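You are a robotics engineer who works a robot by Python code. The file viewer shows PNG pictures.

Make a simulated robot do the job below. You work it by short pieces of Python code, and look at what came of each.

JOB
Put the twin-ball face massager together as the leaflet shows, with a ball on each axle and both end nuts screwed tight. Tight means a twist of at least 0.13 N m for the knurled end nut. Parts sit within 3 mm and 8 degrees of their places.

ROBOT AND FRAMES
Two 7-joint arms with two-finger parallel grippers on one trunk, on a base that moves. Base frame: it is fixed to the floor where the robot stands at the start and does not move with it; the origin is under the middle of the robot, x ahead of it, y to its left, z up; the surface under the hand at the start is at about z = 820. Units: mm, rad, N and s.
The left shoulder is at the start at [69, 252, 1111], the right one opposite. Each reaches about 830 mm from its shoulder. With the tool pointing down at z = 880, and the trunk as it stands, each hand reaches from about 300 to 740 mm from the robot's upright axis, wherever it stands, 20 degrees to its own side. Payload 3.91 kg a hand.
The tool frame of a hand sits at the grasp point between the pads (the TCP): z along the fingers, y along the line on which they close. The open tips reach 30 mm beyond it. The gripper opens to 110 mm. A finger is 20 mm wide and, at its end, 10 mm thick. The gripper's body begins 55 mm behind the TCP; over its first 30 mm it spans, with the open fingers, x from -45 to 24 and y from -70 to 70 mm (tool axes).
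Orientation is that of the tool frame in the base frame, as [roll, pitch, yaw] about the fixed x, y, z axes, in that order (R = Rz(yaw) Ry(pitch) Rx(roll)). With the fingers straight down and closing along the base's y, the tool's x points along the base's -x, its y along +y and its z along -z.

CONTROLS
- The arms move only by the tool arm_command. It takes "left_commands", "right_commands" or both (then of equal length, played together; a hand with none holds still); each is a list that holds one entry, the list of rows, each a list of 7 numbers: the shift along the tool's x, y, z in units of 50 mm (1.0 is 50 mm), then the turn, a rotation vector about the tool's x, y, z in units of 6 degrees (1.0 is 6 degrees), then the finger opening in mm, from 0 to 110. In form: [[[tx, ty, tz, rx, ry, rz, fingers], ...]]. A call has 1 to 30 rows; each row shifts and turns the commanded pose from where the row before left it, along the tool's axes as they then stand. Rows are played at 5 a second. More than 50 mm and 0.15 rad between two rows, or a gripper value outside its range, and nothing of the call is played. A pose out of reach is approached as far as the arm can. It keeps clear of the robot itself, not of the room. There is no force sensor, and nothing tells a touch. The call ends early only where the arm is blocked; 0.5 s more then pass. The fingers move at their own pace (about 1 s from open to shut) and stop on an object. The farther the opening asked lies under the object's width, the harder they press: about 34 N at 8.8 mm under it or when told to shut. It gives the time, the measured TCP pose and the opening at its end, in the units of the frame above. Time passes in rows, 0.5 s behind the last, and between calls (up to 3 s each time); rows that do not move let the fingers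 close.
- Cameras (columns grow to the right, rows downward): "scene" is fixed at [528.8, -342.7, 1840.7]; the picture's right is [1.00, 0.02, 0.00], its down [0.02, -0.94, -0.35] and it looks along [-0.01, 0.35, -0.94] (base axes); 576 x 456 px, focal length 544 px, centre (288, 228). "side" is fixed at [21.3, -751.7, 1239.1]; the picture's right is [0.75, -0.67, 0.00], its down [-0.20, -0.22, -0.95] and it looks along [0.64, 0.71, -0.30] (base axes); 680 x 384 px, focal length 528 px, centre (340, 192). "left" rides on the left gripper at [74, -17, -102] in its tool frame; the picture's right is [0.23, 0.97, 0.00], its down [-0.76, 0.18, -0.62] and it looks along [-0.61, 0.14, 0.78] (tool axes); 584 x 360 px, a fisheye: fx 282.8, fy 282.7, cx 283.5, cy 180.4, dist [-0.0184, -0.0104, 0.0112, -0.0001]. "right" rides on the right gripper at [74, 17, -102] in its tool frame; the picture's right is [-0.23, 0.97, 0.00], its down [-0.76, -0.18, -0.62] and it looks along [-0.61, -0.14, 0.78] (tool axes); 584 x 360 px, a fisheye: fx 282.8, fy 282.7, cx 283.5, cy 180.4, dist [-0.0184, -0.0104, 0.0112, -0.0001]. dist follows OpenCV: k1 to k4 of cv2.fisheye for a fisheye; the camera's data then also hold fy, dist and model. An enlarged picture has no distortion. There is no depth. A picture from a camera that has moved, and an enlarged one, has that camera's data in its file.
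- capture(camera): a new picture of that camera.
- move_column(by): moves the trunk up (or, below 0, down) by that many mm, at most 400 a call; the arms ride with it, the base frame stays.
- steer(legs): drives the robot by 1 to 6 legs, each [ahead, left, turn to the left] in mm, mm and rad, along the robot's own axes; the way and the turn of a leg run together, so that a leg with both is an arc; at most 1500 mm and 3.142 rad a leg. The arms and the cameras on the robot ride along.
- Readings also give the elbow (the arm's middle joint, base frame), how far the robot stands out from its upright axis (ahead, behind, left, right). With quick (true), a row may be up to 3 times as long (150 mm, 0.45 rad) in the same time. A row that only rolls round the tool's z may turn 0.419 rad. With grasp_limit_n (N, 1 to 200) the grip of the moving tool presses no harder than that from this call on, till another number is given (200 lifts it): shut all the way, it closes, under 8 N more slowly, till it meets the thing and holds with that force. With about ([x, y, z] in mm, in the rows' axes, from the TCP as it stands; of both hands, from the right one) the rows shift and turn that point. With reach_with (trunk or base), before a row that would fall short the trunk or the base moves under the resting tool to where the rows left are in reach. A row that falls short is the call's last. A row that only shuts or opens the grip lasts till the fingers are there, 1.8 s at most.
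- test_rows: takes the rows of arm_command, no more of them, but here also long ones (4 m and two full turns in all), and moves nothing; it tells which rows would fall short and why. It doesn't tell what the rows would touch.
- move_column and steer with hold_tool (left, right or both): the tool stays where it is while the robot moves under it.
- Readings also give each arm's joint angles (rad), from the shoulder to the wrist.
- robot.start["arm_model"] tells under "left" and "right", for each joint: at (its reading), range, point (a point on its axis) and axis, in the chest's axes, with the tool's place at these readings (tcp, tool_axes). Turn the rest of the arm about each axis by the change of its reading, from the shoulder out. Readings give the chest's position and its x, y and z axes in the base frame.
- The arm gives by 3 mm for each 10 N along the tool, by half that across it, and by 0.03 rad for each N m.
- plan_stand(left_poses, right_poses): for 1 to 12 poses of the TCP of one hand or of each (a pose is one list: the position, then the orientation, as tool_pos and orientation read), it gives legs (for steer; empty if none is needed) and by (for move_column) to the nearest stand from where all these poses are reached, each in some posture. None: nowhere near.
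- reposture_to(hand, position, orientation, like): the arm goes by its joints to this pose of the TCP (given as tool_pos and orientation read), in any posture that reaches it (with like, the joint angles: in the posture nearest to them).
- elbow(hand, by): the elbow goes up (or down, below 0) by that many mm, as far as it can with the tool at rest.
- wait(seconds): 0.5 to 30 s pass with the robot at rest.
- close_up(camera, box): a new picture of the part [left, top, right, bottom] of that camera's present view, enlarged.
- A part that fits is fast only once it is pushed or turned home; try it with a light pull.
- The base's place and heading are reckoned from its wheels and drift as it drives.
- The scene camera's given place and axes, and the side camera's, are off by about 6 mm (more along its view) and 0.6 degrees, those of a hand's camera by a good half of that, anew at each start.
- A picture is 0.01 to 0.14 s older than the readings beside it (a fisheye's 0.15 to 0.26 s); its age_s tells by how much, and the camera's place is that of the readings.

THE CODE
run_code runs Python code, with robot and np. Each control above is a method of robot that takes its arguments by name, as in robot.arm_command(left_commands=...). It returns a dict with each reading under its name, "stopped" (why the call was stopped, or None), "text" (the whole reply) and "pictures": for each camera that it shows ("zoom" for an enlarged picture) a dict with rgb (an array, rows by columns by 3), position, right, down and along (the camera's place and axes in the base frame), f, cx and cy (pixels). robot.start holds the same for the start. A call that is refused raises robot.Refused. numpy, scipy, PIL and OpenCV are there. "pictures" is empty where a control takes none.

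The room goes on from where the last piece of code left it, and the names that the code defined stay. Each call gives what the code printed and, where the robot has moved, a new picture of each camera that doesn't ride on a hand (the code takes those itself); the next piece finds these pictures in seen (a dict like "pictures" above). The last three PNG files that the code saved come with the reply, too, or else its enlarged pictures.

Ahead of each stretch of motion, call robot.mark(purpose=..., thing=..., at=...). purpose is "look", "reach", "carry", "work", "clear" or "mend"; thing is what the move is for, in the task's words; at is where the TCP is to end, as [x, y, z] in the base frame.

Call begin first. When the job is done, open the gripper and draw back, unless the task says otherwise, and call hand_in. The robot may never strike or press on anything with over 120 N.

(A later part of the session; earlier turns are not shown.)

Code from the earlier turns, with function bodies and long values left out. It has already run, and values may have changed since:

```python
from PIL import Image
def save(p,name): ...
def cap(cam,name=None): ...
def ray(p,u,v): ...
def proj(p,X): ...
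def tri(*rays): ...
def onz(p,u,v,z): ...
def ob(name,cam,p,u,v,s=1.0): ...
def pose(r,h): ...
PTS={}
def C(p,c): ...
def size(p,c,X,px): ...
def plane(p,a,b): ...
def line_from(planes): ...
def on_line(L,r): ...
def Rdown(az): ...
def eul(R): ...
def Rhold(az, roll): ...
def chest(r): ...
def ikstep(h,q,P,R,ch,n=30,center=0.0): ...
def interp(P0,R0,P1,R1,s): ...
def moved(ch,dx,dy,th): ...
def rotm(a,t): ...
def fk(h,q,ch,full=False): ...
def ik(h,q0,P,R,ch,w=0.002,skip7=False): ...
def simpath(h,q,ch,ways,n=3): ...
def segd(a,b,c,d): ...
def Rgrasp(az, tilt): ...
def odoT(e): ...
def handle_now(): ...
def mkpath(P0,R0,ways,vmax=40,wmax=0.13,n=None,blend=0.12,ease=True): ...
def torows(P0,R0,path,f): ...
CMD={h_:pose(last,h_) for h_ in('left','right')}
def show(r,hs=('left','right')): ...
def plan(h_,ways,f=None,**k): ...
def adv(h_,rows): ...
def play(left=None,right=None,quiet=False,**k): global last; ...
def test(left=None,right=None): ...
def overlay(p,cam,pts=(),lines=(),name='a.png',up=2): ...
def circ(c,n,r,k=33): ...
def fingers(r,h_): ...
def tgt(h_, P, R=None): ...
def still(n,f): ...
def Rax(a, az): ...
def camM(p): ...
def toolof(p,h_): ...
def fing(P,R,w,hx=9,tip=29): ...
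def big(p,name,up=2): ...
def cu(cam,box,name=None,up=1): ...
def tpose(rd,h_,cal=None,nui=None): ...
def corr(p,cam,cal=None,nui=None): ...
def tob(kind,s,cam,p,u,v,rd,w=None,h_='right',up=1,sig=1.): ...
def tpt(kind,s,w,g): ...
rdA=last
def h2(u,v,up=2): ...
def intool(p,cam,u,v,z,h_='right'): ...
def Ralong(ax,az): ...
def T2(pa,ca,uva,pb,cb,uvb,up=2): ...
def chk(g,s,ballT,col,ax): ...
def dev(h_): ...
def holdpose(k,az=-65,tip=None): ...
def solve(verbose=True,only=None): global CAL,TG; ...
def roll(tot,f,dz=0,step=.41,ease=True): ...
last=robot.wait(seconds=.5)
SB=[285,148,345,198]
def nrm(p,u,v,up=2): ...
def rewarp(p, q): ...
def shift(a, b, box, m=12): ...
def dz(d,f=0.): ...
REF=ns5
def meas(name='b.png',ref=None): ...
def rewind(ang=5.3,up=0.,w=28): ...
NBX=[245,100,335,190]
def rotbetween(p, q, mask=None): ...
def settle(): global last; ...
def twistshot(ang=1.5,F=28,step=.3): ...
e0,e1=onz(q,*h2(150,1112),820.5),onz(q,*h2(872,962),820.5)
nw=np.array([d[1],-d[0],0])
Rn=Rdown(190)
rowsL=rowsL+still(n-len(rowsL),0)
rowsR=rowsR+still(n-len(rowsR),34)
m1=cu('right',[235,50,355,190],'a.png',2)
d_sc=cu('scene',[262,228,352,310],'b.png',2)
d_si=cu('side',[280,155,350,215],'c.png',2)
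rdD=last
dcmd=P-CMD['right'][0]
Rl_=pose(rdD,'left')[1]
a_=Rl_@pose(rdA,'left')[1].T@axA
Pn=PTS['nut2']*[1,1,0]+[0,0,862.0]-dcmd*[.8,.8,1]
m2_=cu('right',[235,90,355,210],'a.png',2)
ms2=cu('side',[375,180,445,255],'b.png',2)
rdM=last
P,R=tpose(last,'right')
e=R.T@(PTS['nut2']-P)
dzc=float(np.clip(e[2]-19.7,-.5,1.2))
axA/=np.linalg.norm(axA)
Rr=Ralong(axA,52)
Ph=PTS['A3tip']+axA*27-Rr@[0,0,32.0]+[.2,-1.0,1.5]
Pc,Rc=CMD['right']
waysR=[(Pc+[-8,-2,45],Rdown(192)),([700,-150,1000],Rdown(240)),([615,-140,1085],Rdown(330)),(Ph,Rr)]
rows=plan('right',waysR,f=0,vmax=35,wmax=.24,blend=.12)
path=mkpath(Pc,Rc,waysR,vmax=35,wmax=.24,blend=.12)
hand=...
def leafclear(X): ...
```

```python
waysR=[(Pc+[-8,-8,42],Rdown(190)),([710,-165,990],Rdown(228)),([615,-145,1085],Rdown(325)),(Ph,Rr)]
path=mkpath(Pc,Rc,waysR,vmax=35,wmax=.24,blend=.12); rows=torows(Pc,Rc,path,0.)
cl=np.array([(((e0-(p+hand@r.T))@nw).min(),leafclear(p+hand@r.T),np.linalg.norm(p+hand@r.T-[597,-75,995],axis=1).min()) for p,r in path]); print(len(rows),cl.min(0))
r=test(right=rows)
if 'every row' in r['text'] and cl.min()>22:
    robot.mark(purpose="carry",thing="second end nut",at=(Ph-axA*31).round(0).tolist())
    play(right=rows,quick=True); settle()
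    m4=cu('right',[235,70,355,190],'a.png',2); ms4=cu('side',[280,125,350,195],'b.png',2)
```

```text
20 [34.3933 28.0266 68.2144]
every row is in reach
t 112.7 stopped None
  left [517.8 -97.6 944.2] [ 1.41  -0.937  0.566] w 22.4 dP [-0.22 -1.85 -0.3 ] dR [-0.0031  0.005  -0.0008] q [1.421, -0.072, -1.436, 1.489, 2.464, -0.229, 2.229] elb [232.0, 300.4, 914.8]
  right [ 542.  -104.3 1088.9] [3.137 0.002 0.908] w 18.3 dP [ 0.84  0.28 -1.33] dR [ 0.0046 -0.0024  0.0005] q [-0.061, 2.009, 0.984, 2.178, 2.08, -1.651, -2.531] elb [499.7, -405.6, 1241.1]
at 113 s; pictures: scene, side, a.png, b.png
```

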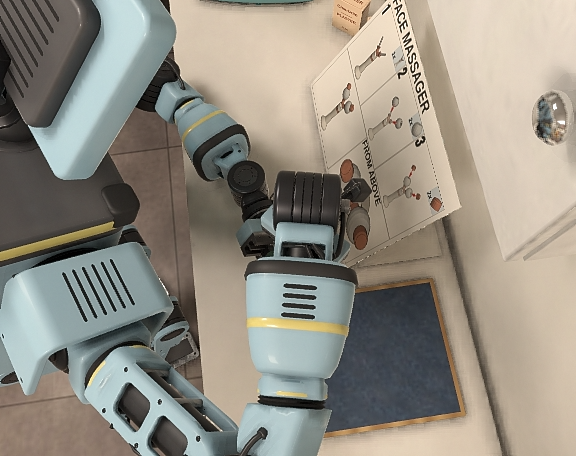

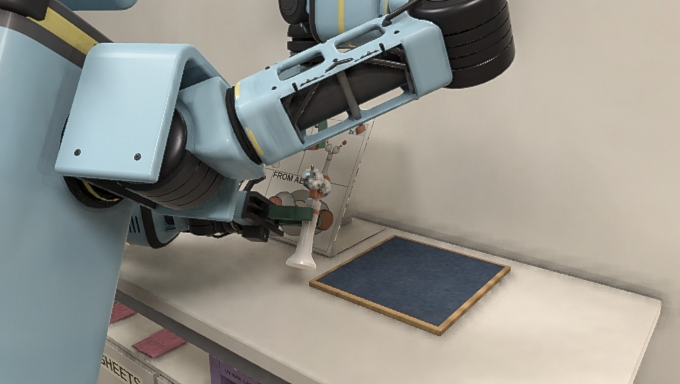

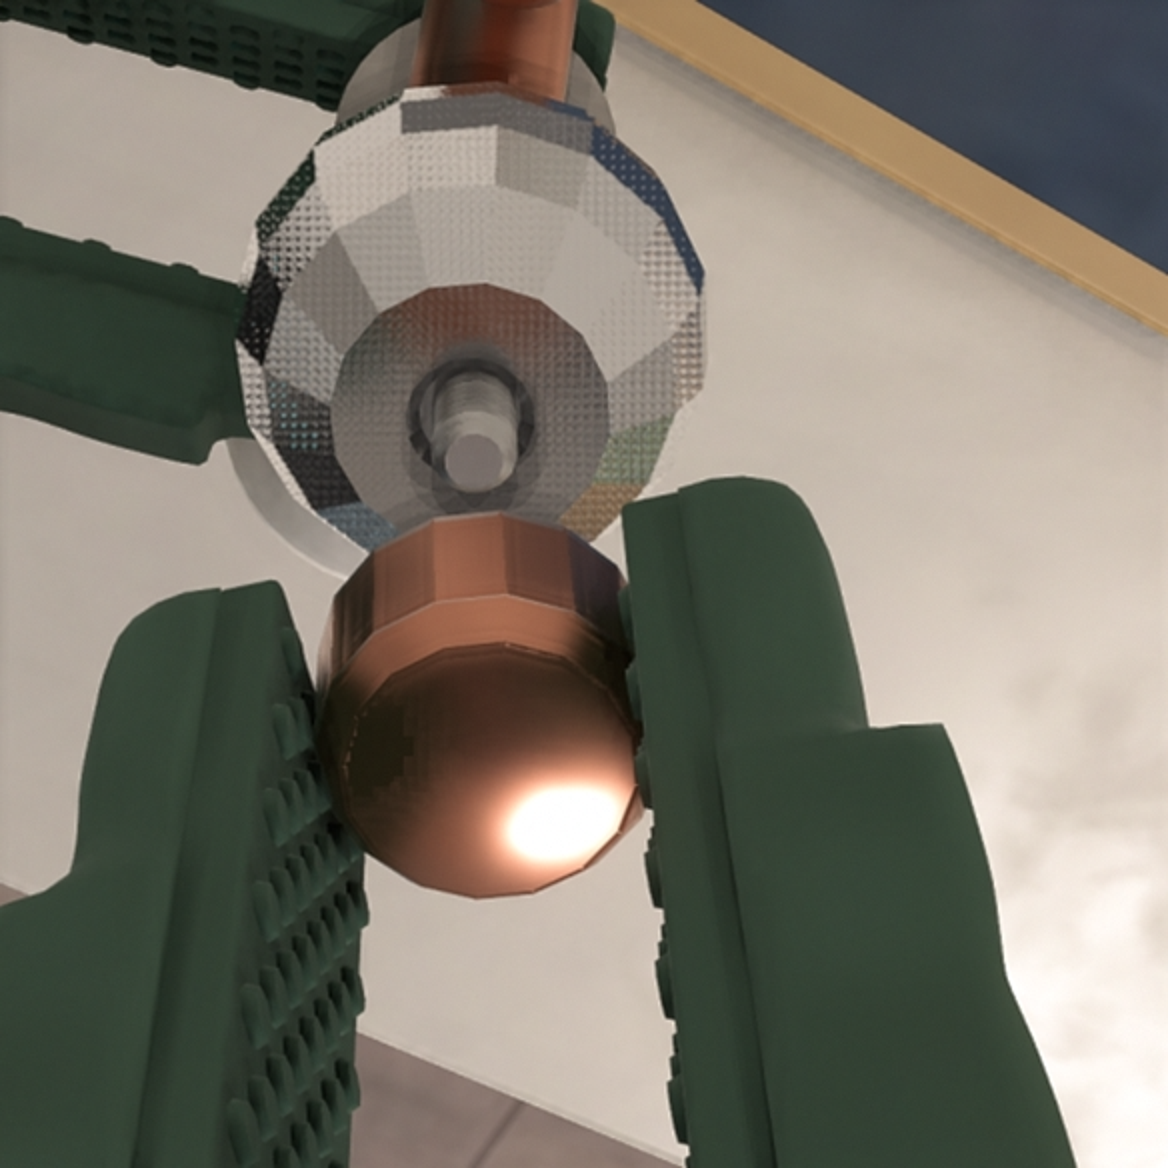

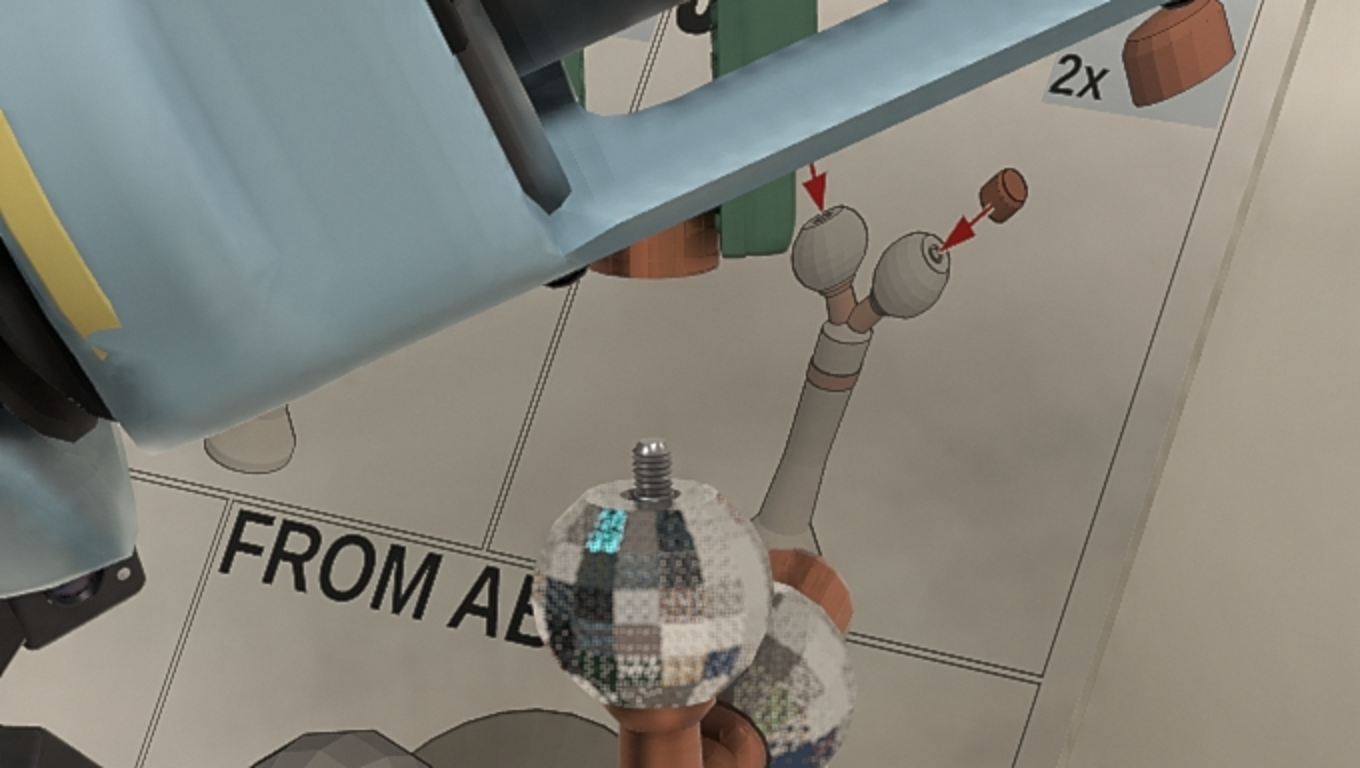

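```python
P,R=tpose(last,'right'); gap=26.7; zt=19.8
a=intool(m4,'right',*h2(488,772),zt); b=intool(m4,'right',*h2(472,462),zt+12.3+gap); print(a,b)
d=R@(b-a); o=d-axA*(d@axA); print('offset',o,'side-right comp',o@[.746,-.666,0])
print('first nut for comparison: tool z vs axle',np.degrees(np.cross(-R[:,2],axA)))
```

```text
[-0.2261 -0.0527 19.8   ] [ 0.2098 -0.7491 58.8   ]
offset [-0.1863  0.9517 -0.0086] side-right comp -0.7728765706239528
first nut for comparison: tool z vs axle [-0.2631  0.1364 -0.0012]
at 113 s; pictures: none, as the robot has not moved
```

```python
Pc,Rc=CMD['right']; o=np.array([-.05,.75,0])
path=[(Pc+o*a-axA*d,Rc) for a,d in((.4,4),(.8,11),(1,18),(1,23),(1,26),(1,27.8),(1,29.2),(1,30.2))]
play(right=torows(Pc,Rc,path,0.))
ms5=cu('side',SB,'b.png',2); m5=cu('right',NBX,'a.png')
ref=rewarp(ms4,ms5); k=ms5['f']/855
print('ball shift',shift(ref,ms5['rgb'],(235,185,410,345))[0]/k)
```

```text
t 115.0 stopped None
  left [517.5 -97.6 944.3] [ 1.41  -0.939  0.566] w 22.4 dP [-0.52 -1.85 -0.2 ] dR [-0.0021  0.0033 -0.0008] q [1.421, -0.072, -1.436, 1.491, 2.464, -0.229, 2.229] elb [232.0, 300.4, 914.8]
  right [ 539.4 -105.  1057.8] [3.133 0.002 0.906] w 18.4 dP [-1.71 -0.9  -2.23] dR [ 0.0021 -0.0055 -0.0015] q [-0.099, 1.991, 0.944, 2.231, 2.014, -1.59, -2.506] elb [503.9, -409.0, 1232.6]
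ball shift [-0.1269 -0.0562]
at 115 s; pictures: scene, side, b.png, a.png
```

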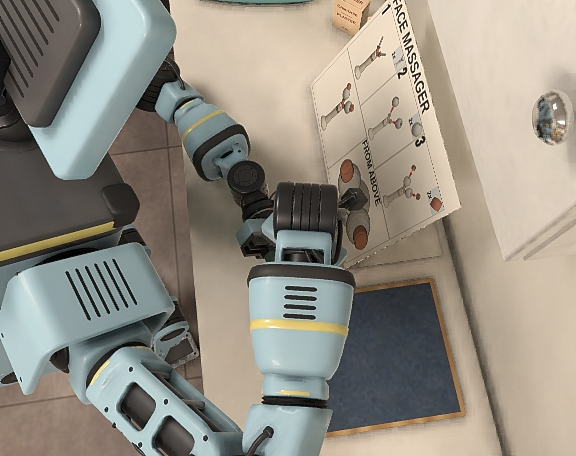

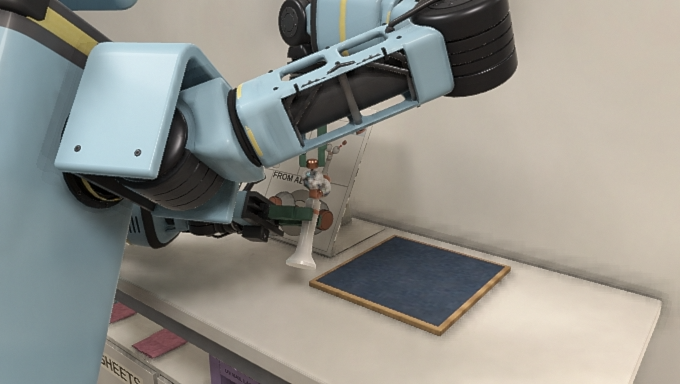

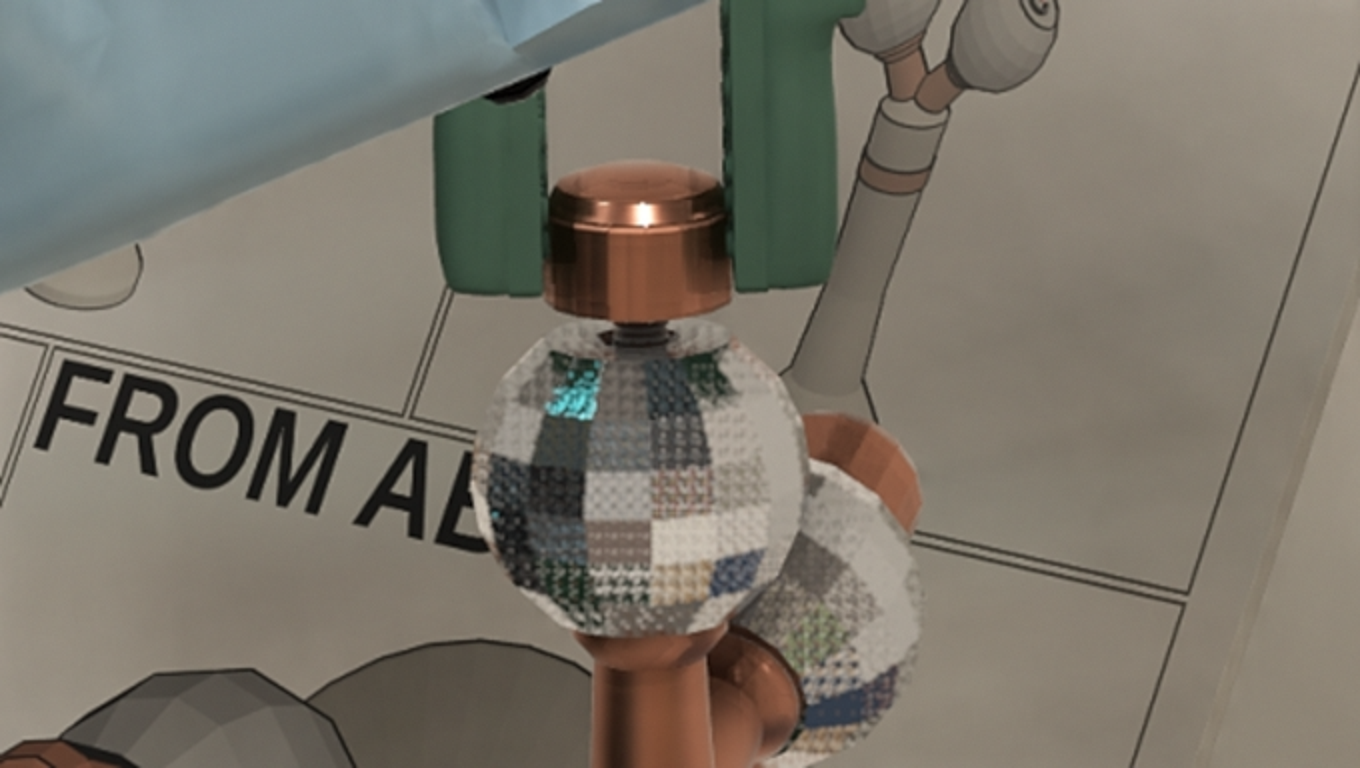

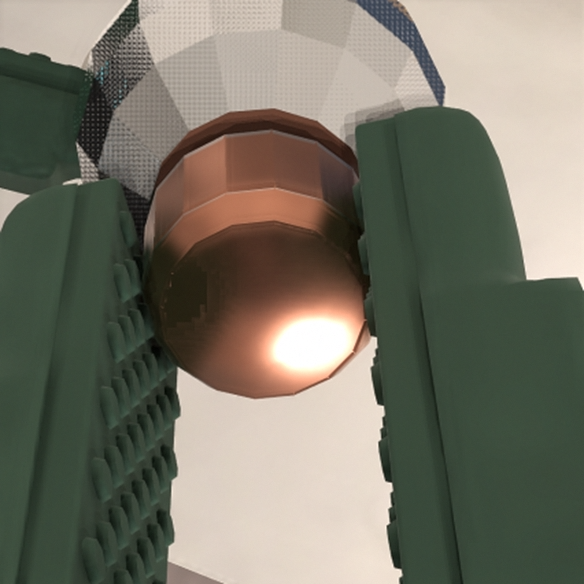

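```python
robot.mark(purpose="work",thing="second end nut",at=(pose(last,'right')[0]-axA*4.4).round(0).tolist())
rows=dz(1.4)+roll(5.4,0,dz=1.0,step=.415)
print(len(rows),max(abs(r[5]) for r in rows)*np.radians(6))
r=test(right=rows)
def measA(name='b.png',ref=None):
    p=cu('side',SB,name,2); ref=ref or ms5; k=p['f']/855
    print({nm:(shift(ref['rgb'],p['rgb'],bx)[0]/k).round(2).tolist() for nm,bx in(('collar',(280,305,365,370)),('nutB',(400,200,470,275)))}); return p
if 'every row' in r['text']:
    play(right=rows); ms6=measA(); m6=cu('right',NBX,'a.png')
```

```text
16 0.38571428571428573
every row is in reach
t 118.6 stopped None
  left [517.8 -97.5 943.8] [ 1.412 -0.939  0.566] w 22.4 dP [-0.22 -1.75 -0.7 ] dR [-0.0011  0.0039  0.0008] q [1.428, -0.072, -1.44, 1.491, 2.464, -0.227, 2.232] elb [231.0, 302.1, 914.2]
  right [ 539.9 -103.  1056.6] [-3.141  0.012  1.789] w 18.4 dP [-1.21  1.13 -1.03] dR [-0.0028 -0.002  -0.0017] q [0.344, 2.339, 0.318, 2.227, 2.246, -1.208, 2.648] elb [439.9, -379.0, 1343.8]
{'collar': [0.34, 0.87], 'nutB': [0.61, 1.04]}
at 119 s; pictures: scene, side, b.png, a.png
```

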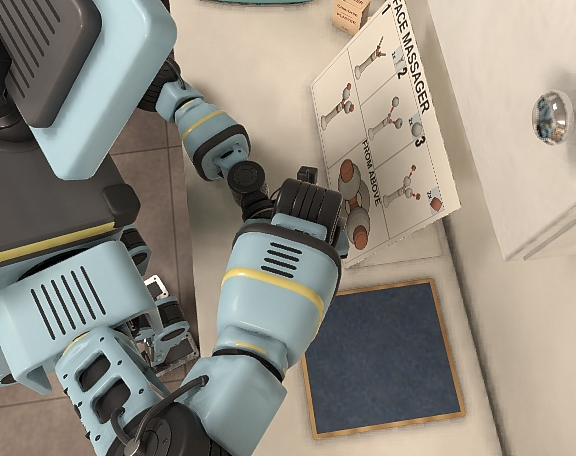

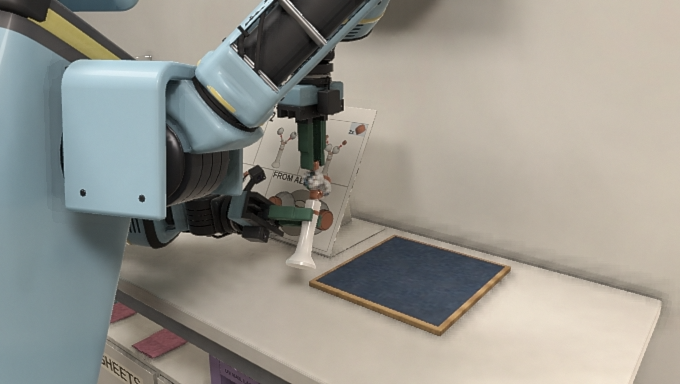

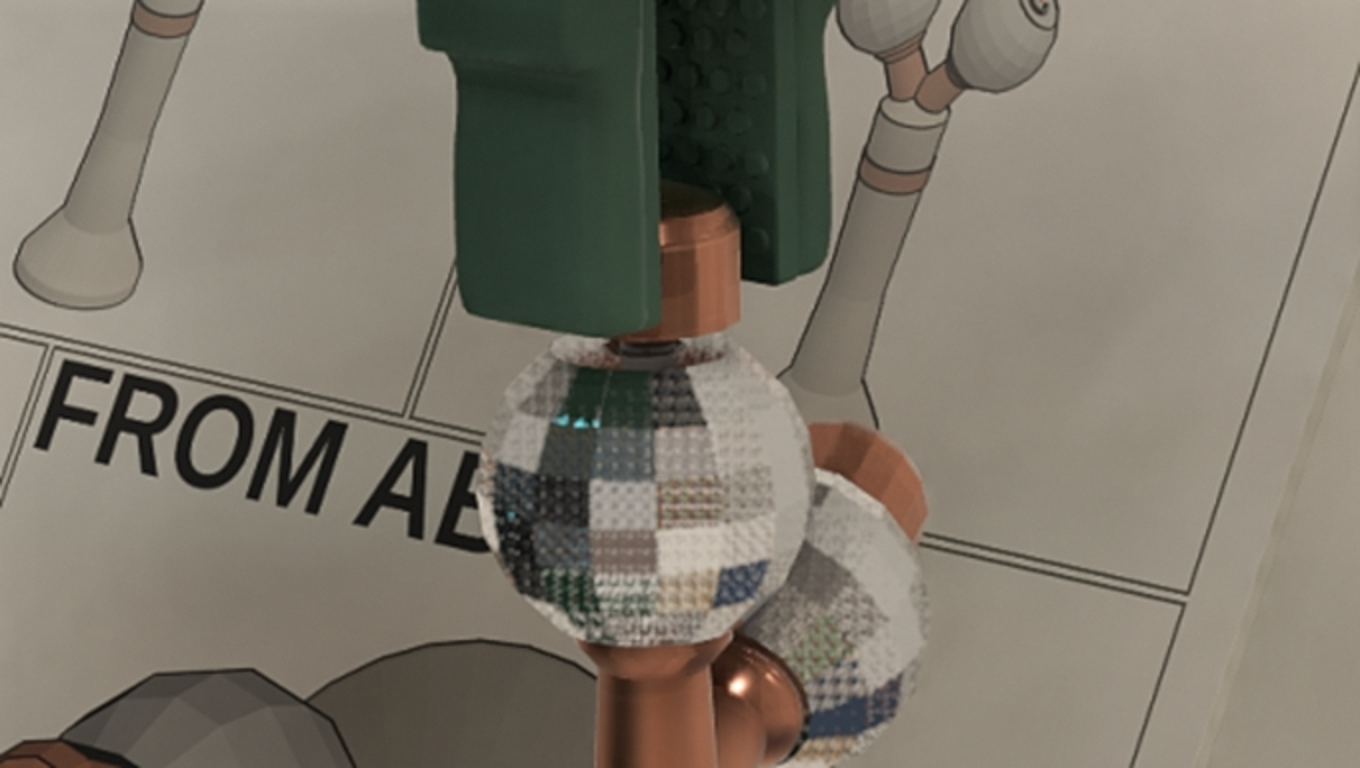

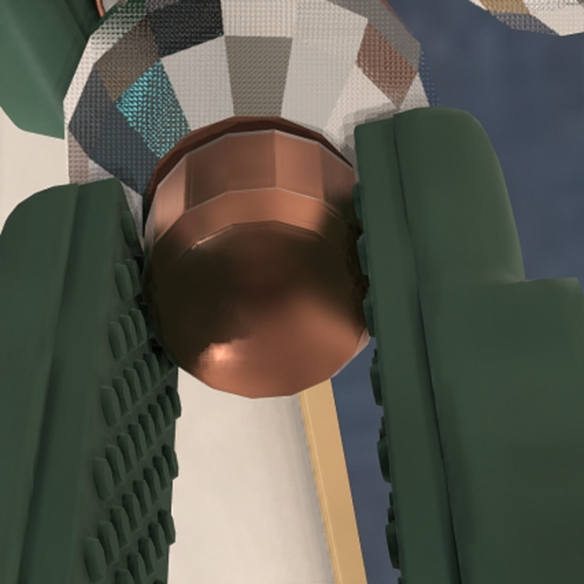

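```python
def cycle(up,feed=1.03,ang=5.4):
    play(right=still(1,28)+roll(-ang,28,dz=-up,step=.415)+still(1,0),quiet=True)
    play(right=roll(ang,0,dz=feed,step=.415))
    return last['stopped'] is None and 17<last['right_width']<20.5
if cycle(1.5):
    ms7=measA('a.png')
    if cycle(0.1):
        ms8=measA('b.png'); m8=cu('right',NBX,'c.png')
```

```text
t 126.9 stopped None
  left [517.6 -97.5 944.4] [ 1.409 -0.939  0.568] w 22.4 dP [-0.42 -1.75 -0.1 ] dR [-0.0026  0.003   0.0003] q [1.426, -0.072, -1.438, 1.491, 2.464, -0.227, 2.231] elb [230.1, 301.0, 913.2]
  right [ 541.5 -104.2 1057.1] [3.141 0.01  1.787] w 18.5 dP [ 0.39 -0.08 -1.  ] dR [-0.0006 -0.0028 -0.0037] q [0.34, 2.337, 0.321, 2.229, 2.243, -1.208, 2.651] elb [437.1, -377.5, 1341.6]
{'collar': [0.03, 0.15], 'nutB': [0.35, 0.23]}
t 135.0 stopped None
  left [517.4 -97.5 944.5] [ 1.407 -0.938  0.568] w 22.4 dP [-0.62 -1.75  0.  ] dR [-0.0041  0.0032 -0.0013] q [1.426, -0.07, -1.438, 1.494, 2.464, -0.225, 2.232] elb [232.1, 303.6, 912.5]
  right [ 541.4 -105.  1055. ] [-3.14   0.006  1.787] w 18.9 dP [ 0.29 -0.87 -2.17] dR [ 0.0028  0.0002 -0.0037] q [0.332, 2.314, 0.339, 2.227, 2.229, -1.225, 2.663] elb [441.3, -379.9, 1334.4]
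{'collar': [-0.02, -0.01], 'nutB': [0.33, 0.03]}
at 135 s; pictures: scene, side, a.png, b.png, c.png
```

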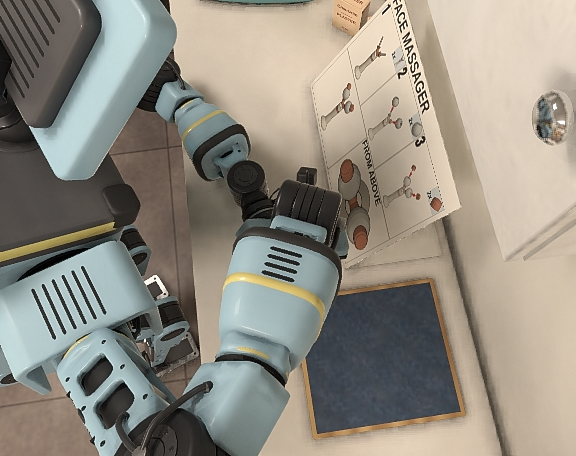

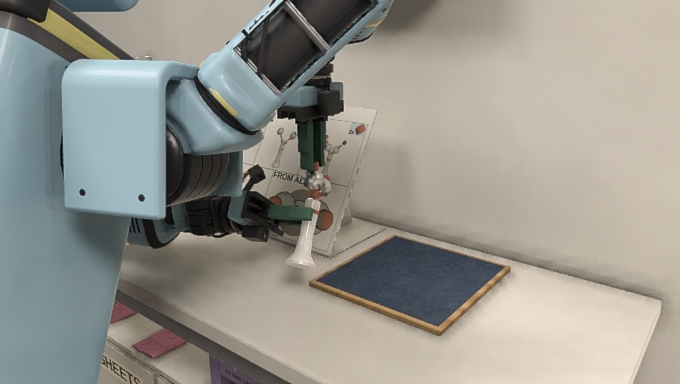

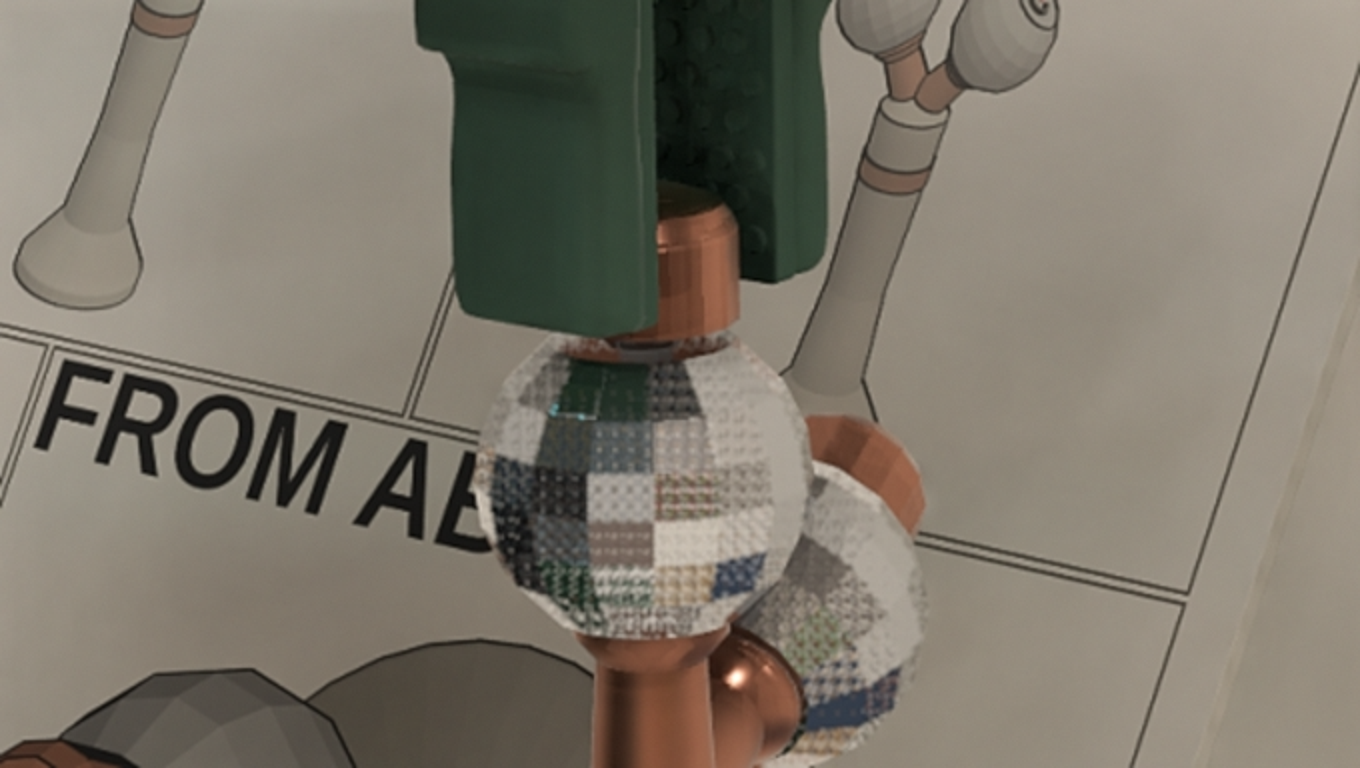

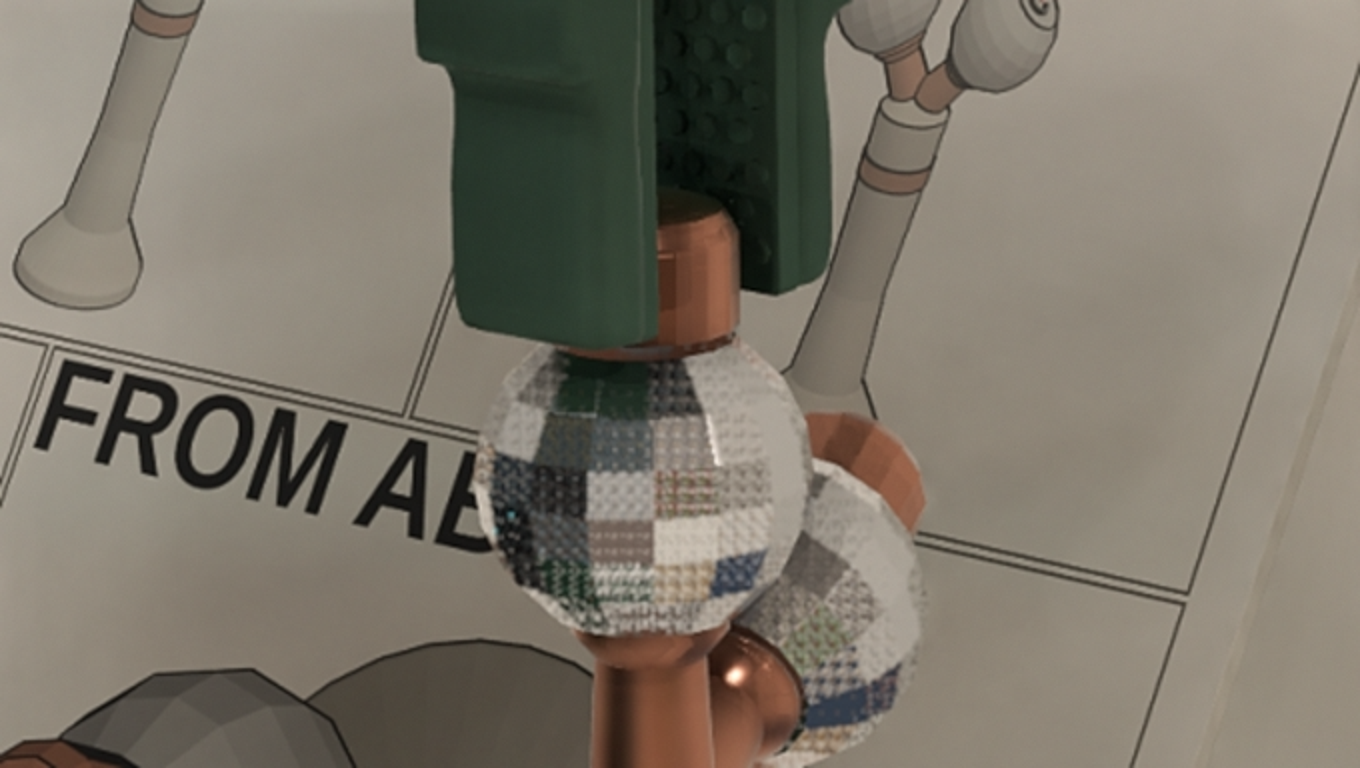

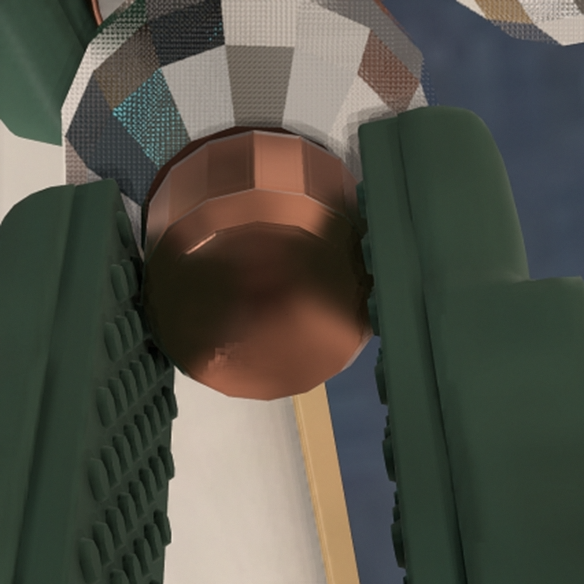

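```python
LB2=[370,10,520,150]
def shots(): return dict(l=cu('left',LB2),h=cu('left',[205,0,435,160]),n=cu('right',NBX),s=cu('side',SB),rd=last)
cycle(0.2); k4=shots()
play(right=still(1,28)+roll(-5.4,28,dz=-.5,step=.415)+still(1,0),quiet=True); k5a=shots()
play(right=roll(5.4,0,dz=.6,step=.415)); k5=shots()
print('left give, stroke 5 against stroke 4',rotbetween(k4['l'],k5['l']))
print({nm:(shift(k4['s']['rgb'],k5['s']['rgb'],bx)[0]/(REF['f']/855)).round(2).tolist() for nm,bx in(('collar',(280,305,365,370)),('nutB',(400,200,470,275)))})
Image.fromarray(np.hstack([k4['n']['rgb'],k5a['n']['rgb'],k5['n']['rgb']]).astype(np.uint8)).save('a.png')
big(k4['s'],'b.png',2); big(k5['s'],'c.png',2)
```

```text
t 143.0 stopped None
  left [520.  -95.3 943.9] [ 1.406 -0.94   0.572] w 22.4 dP [ 1.98  0.45 -0.6 ] dR [-0.0035  0.0012  0.0019] q [1.422, -0.07, -1.435, 1.494, 2.463, -0.229, 2.227] elb [233.1, 303.1, 911.6]
  right [ 540.2 -104.3 1054.1] [-3.14   0.008  1.79 ] w 19.0 dP [-0.91 -0.16 -2.24] dR [ 0.0008 -0.0002 -0.0007] q [0.326, 2.313, 0.34, 2.234, 2.22, -1.22, 2.672] elb [443.2, -383.1, 1332.2]
t 151.3 stopped None
  left [520.4 -95.8 943.9] [ 1.408 -0.934  0.563] w 22.4 dP [ 2.38 -0.05 -0.6 ] dR [-0.0057  0.0069 -0.0055] q [1.428, -0.072, -1.435, 1.491, 2.466, -0.234, 2.232] elb [230.9, 303.3, 914.8]
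  right [ 542.1 -104.7 1053.1] [-3.141  0.003  1.796] w 18.6 dP [ 0.99 -0.56 -3.14] dR [ 0.0059 -0.0001  0.0053] q [0.318, 2.292, 0.358, 2.231, 2.208, -1.237, 2.674] elb [446.9, -385.6, 1326.5]
left give, stroke 5 against stroke 4 (array([-0.0026,  0.002 , -0.0047]), 150, 0.0002743349571200855)
{'collar': [1.21, 0.26], 'nutB': [1.66, 0.43]}
at 151 s; pictures: scene, side, a.png, b.png, c.png
```

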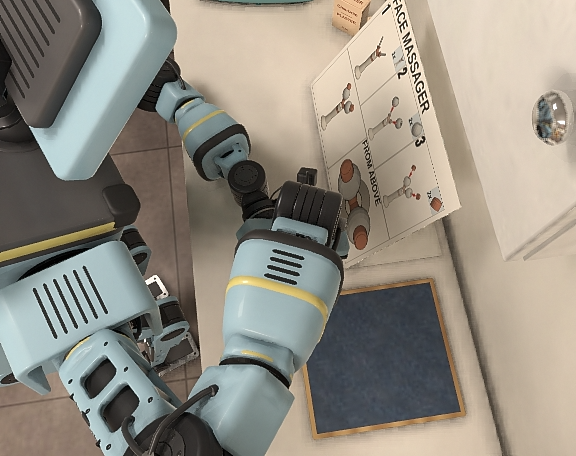

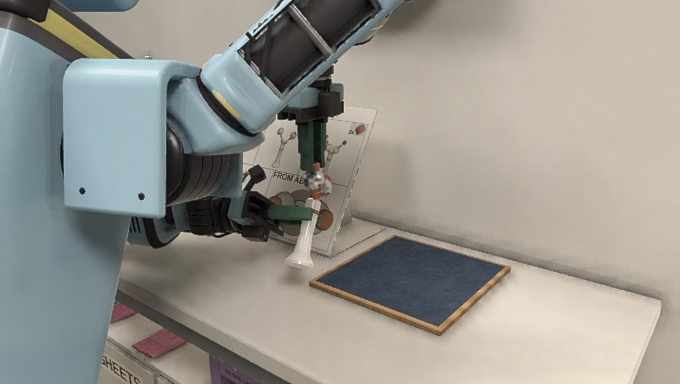

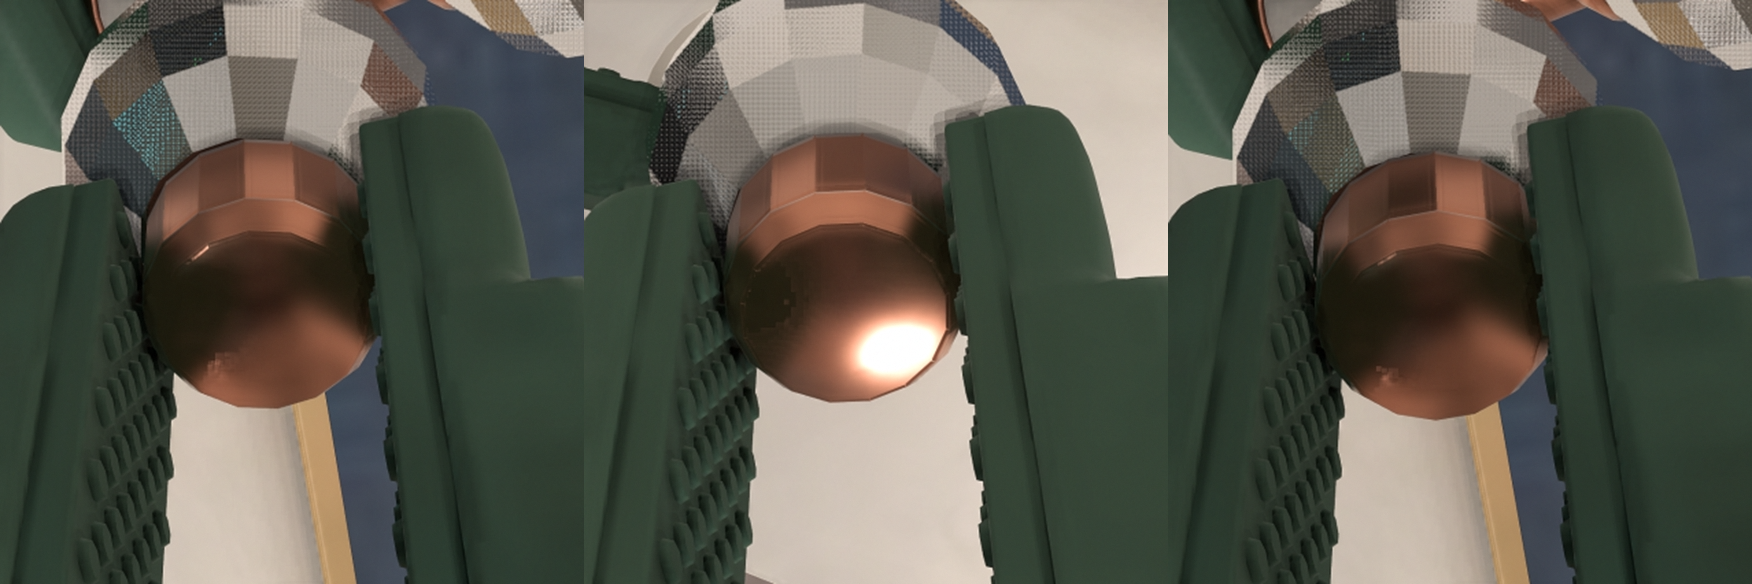

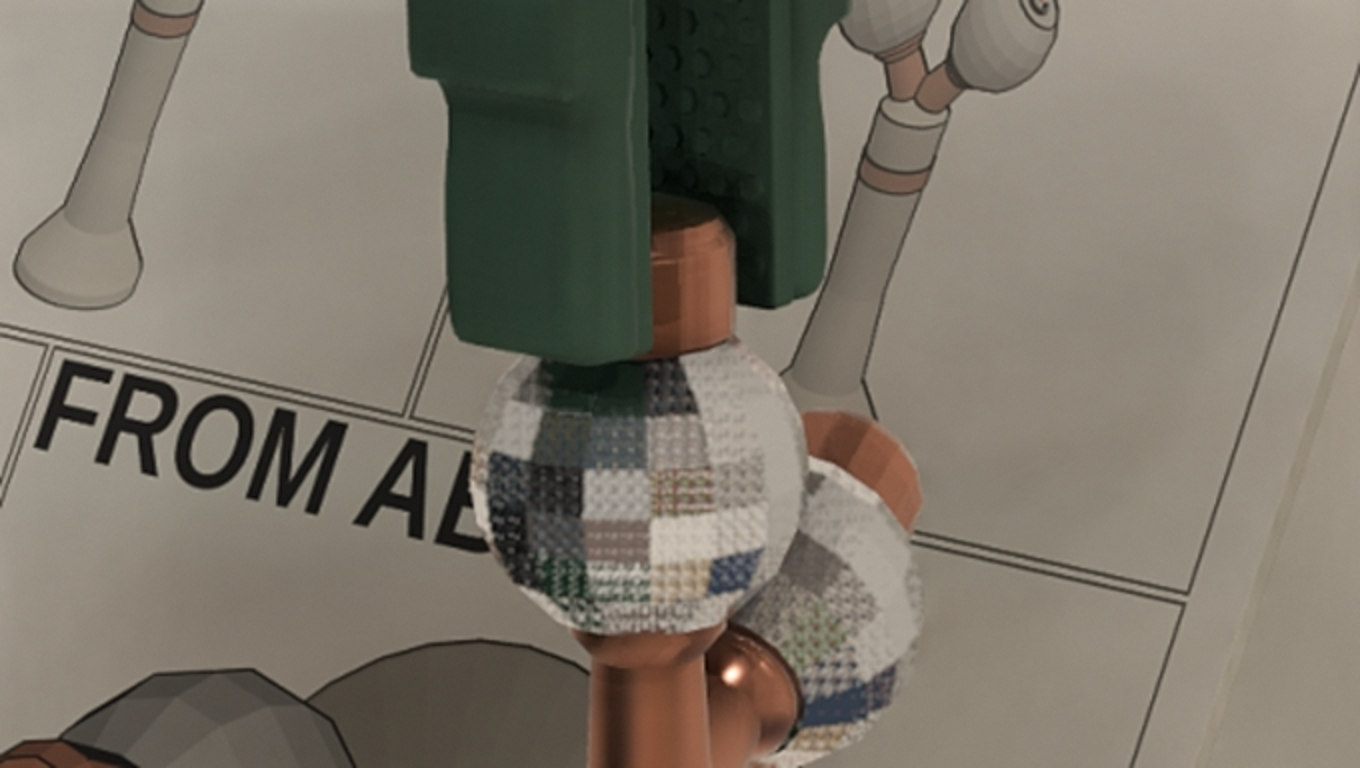

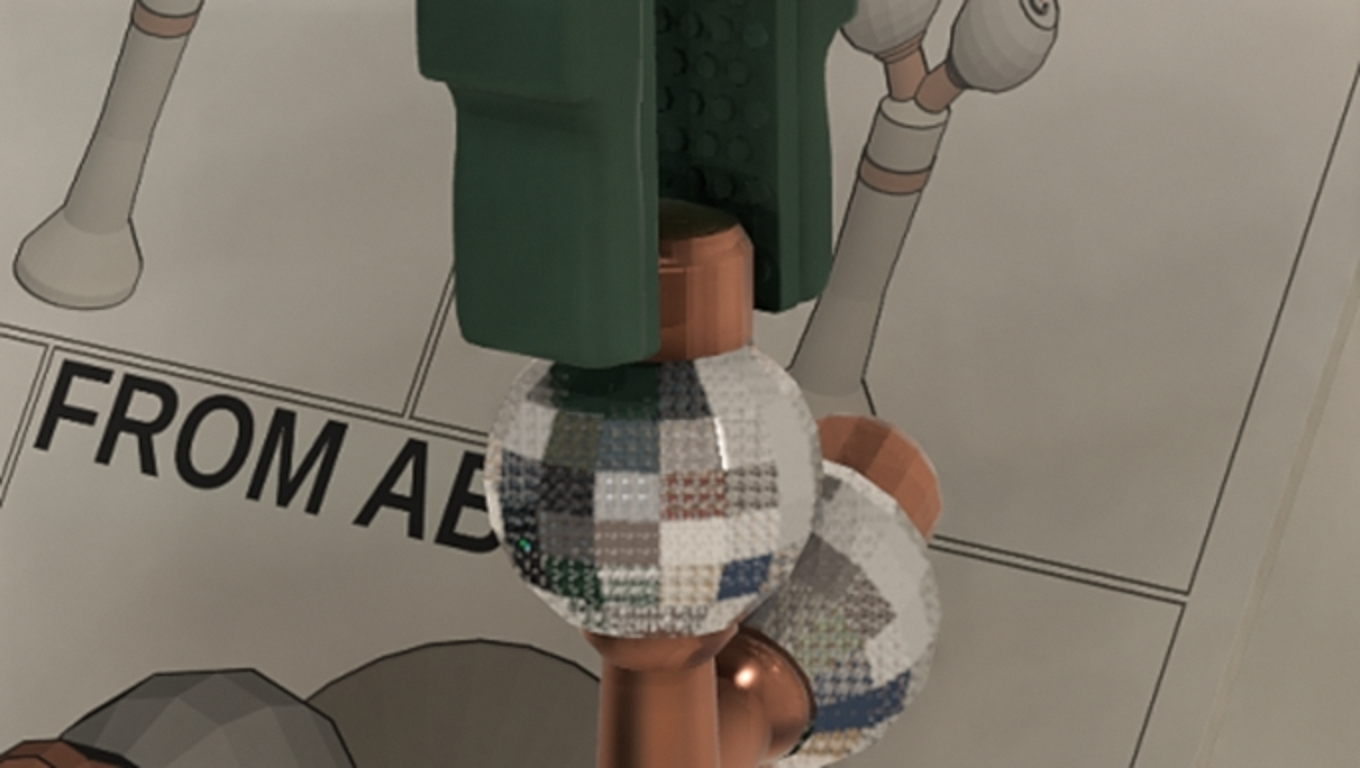

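```python
settle(); p0=cu('side',SB)
play(right=dz(-1.25)+dz(-1.25))
p1=measA('b.png',ref=p0); print('nut',shift(p0['rgb'],p1['rgb'],(335,108,380,178),20)[0]/(REF['f']/855))
```

```text
t 152.5 stopped None
  left [518.4 -95.  945.8] [ 1.402 -0.938  0.57 ] w 22.4 dP [0.38 0.75 1.3 ] dR [-0.0066  0.0016 -0.0033] q [1.424, -0.072, -1.433, 1.494, 2.464, -0.23, 2.231] elb [228.6, 302.9, 911.1]
  right [ 541.7 -103.7 1054.3] [-3.141  0.006  1.796] w 18.6 dP [ 0.59  0.42 -4.44] dR [ 0.003  -0.0007  0.0053] q [0.318, 2.295, 0.36, 2.231, 2.211, -1.237, 2.677] elb [444.5, -384.2, 1332.3]
{'collar': [-0.48, -1.14], 'nutB': [-0.48, -1.08]}
nut [-0.6319 -1.2255]
at 153 s; pictures: scene, side, b.png
```

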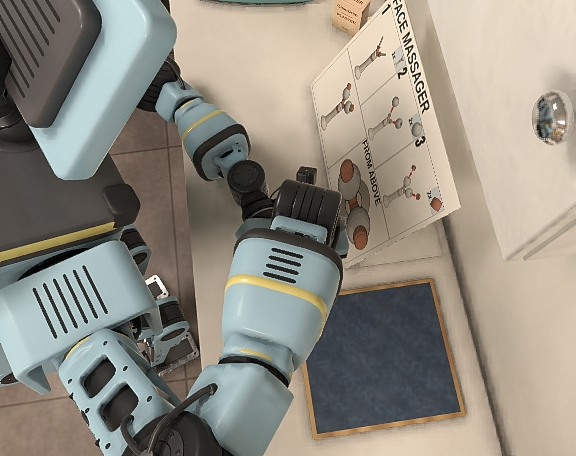

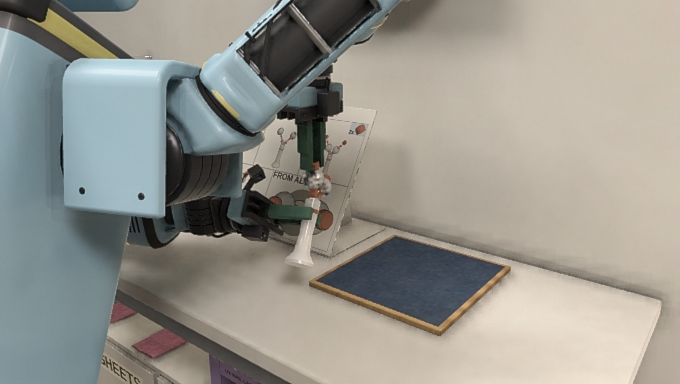

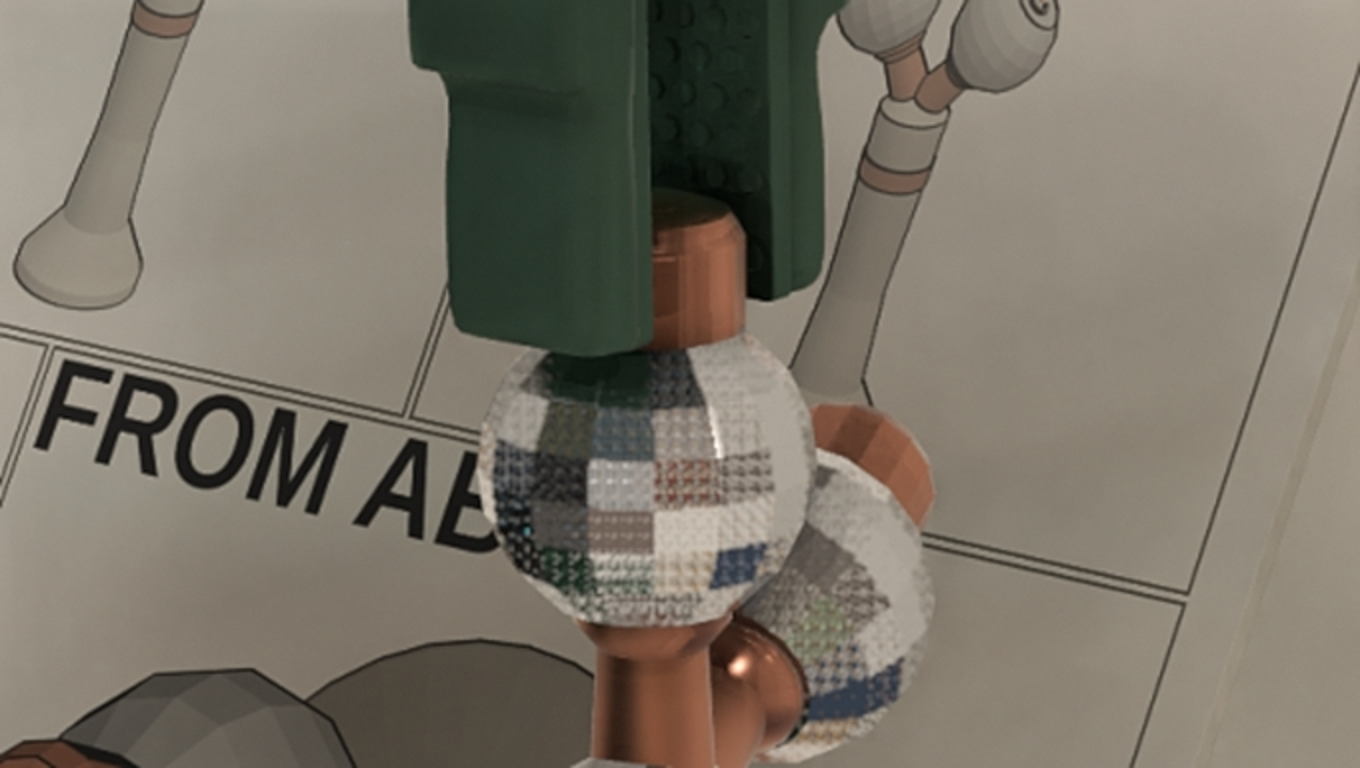

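```python
Pc,Rc=CMD['right']; Prest=np.array([580,-300,1100.])
robot.mark(purpose="clear",thing="second end nut",at=Prest.tolist())
ways=[(Pc+axA*38,Rc),(Prest,Rdown(165))]
path=mkpath(Pc,Rc,ways,vmax=32,wmax=.14,blend=.08); ff=np.r_[40,40,np.linspace(50,100,len(path)-2)]
rows=still(1,40)+torows(Pc,Rc,path,ff)
print([np.round(p-Pc).tolist() for p,r in path[:4]])
r=test(right=rows)
if 'every row' in r['text']:
    play(right=rows)
    e_sc=cu('scene',[250,235,350,330],'a.png',2); e_si=cu('side',[265,150,360,280],'b.png',2); e_l=cu('left',[205,0,435,240],'c.png',2); rdE=last
```

```text
[[0.0, 0.0, 10.0], [1.0, -6.0, 35.0], [6.0, -29.0, 38.0], [10.0, -52.0, 39.0]]
every row is in reach
t 155.5 stopped None
  left [519.9 -95.9 944.9] [ 1.411 -0.937  0.569] w 22.4 dP [ 1.88 -0.15  0.4 ] dR [-0.0026  0.0053  0.003 ] q [1.422, -0.072, -1.438, 1.491, 2.464, -0.227, 2.231] elb [230.8, 301.1, 912.3]
  right [ 579.7 -299.1 1097.1] [ 3.135 -0.003  2.885] w 100.1 dP [-0.3  0.9 -2.9] dR [0.0071 0.0012 0.0052] q [1.281, 1.979, -0.426, 2.073, 2.023, -1.754, 1.145] elb [369.8, -519.1, 1220.3]
at 156 s; pictures: scene, side, a.png, b.png, c.png
```

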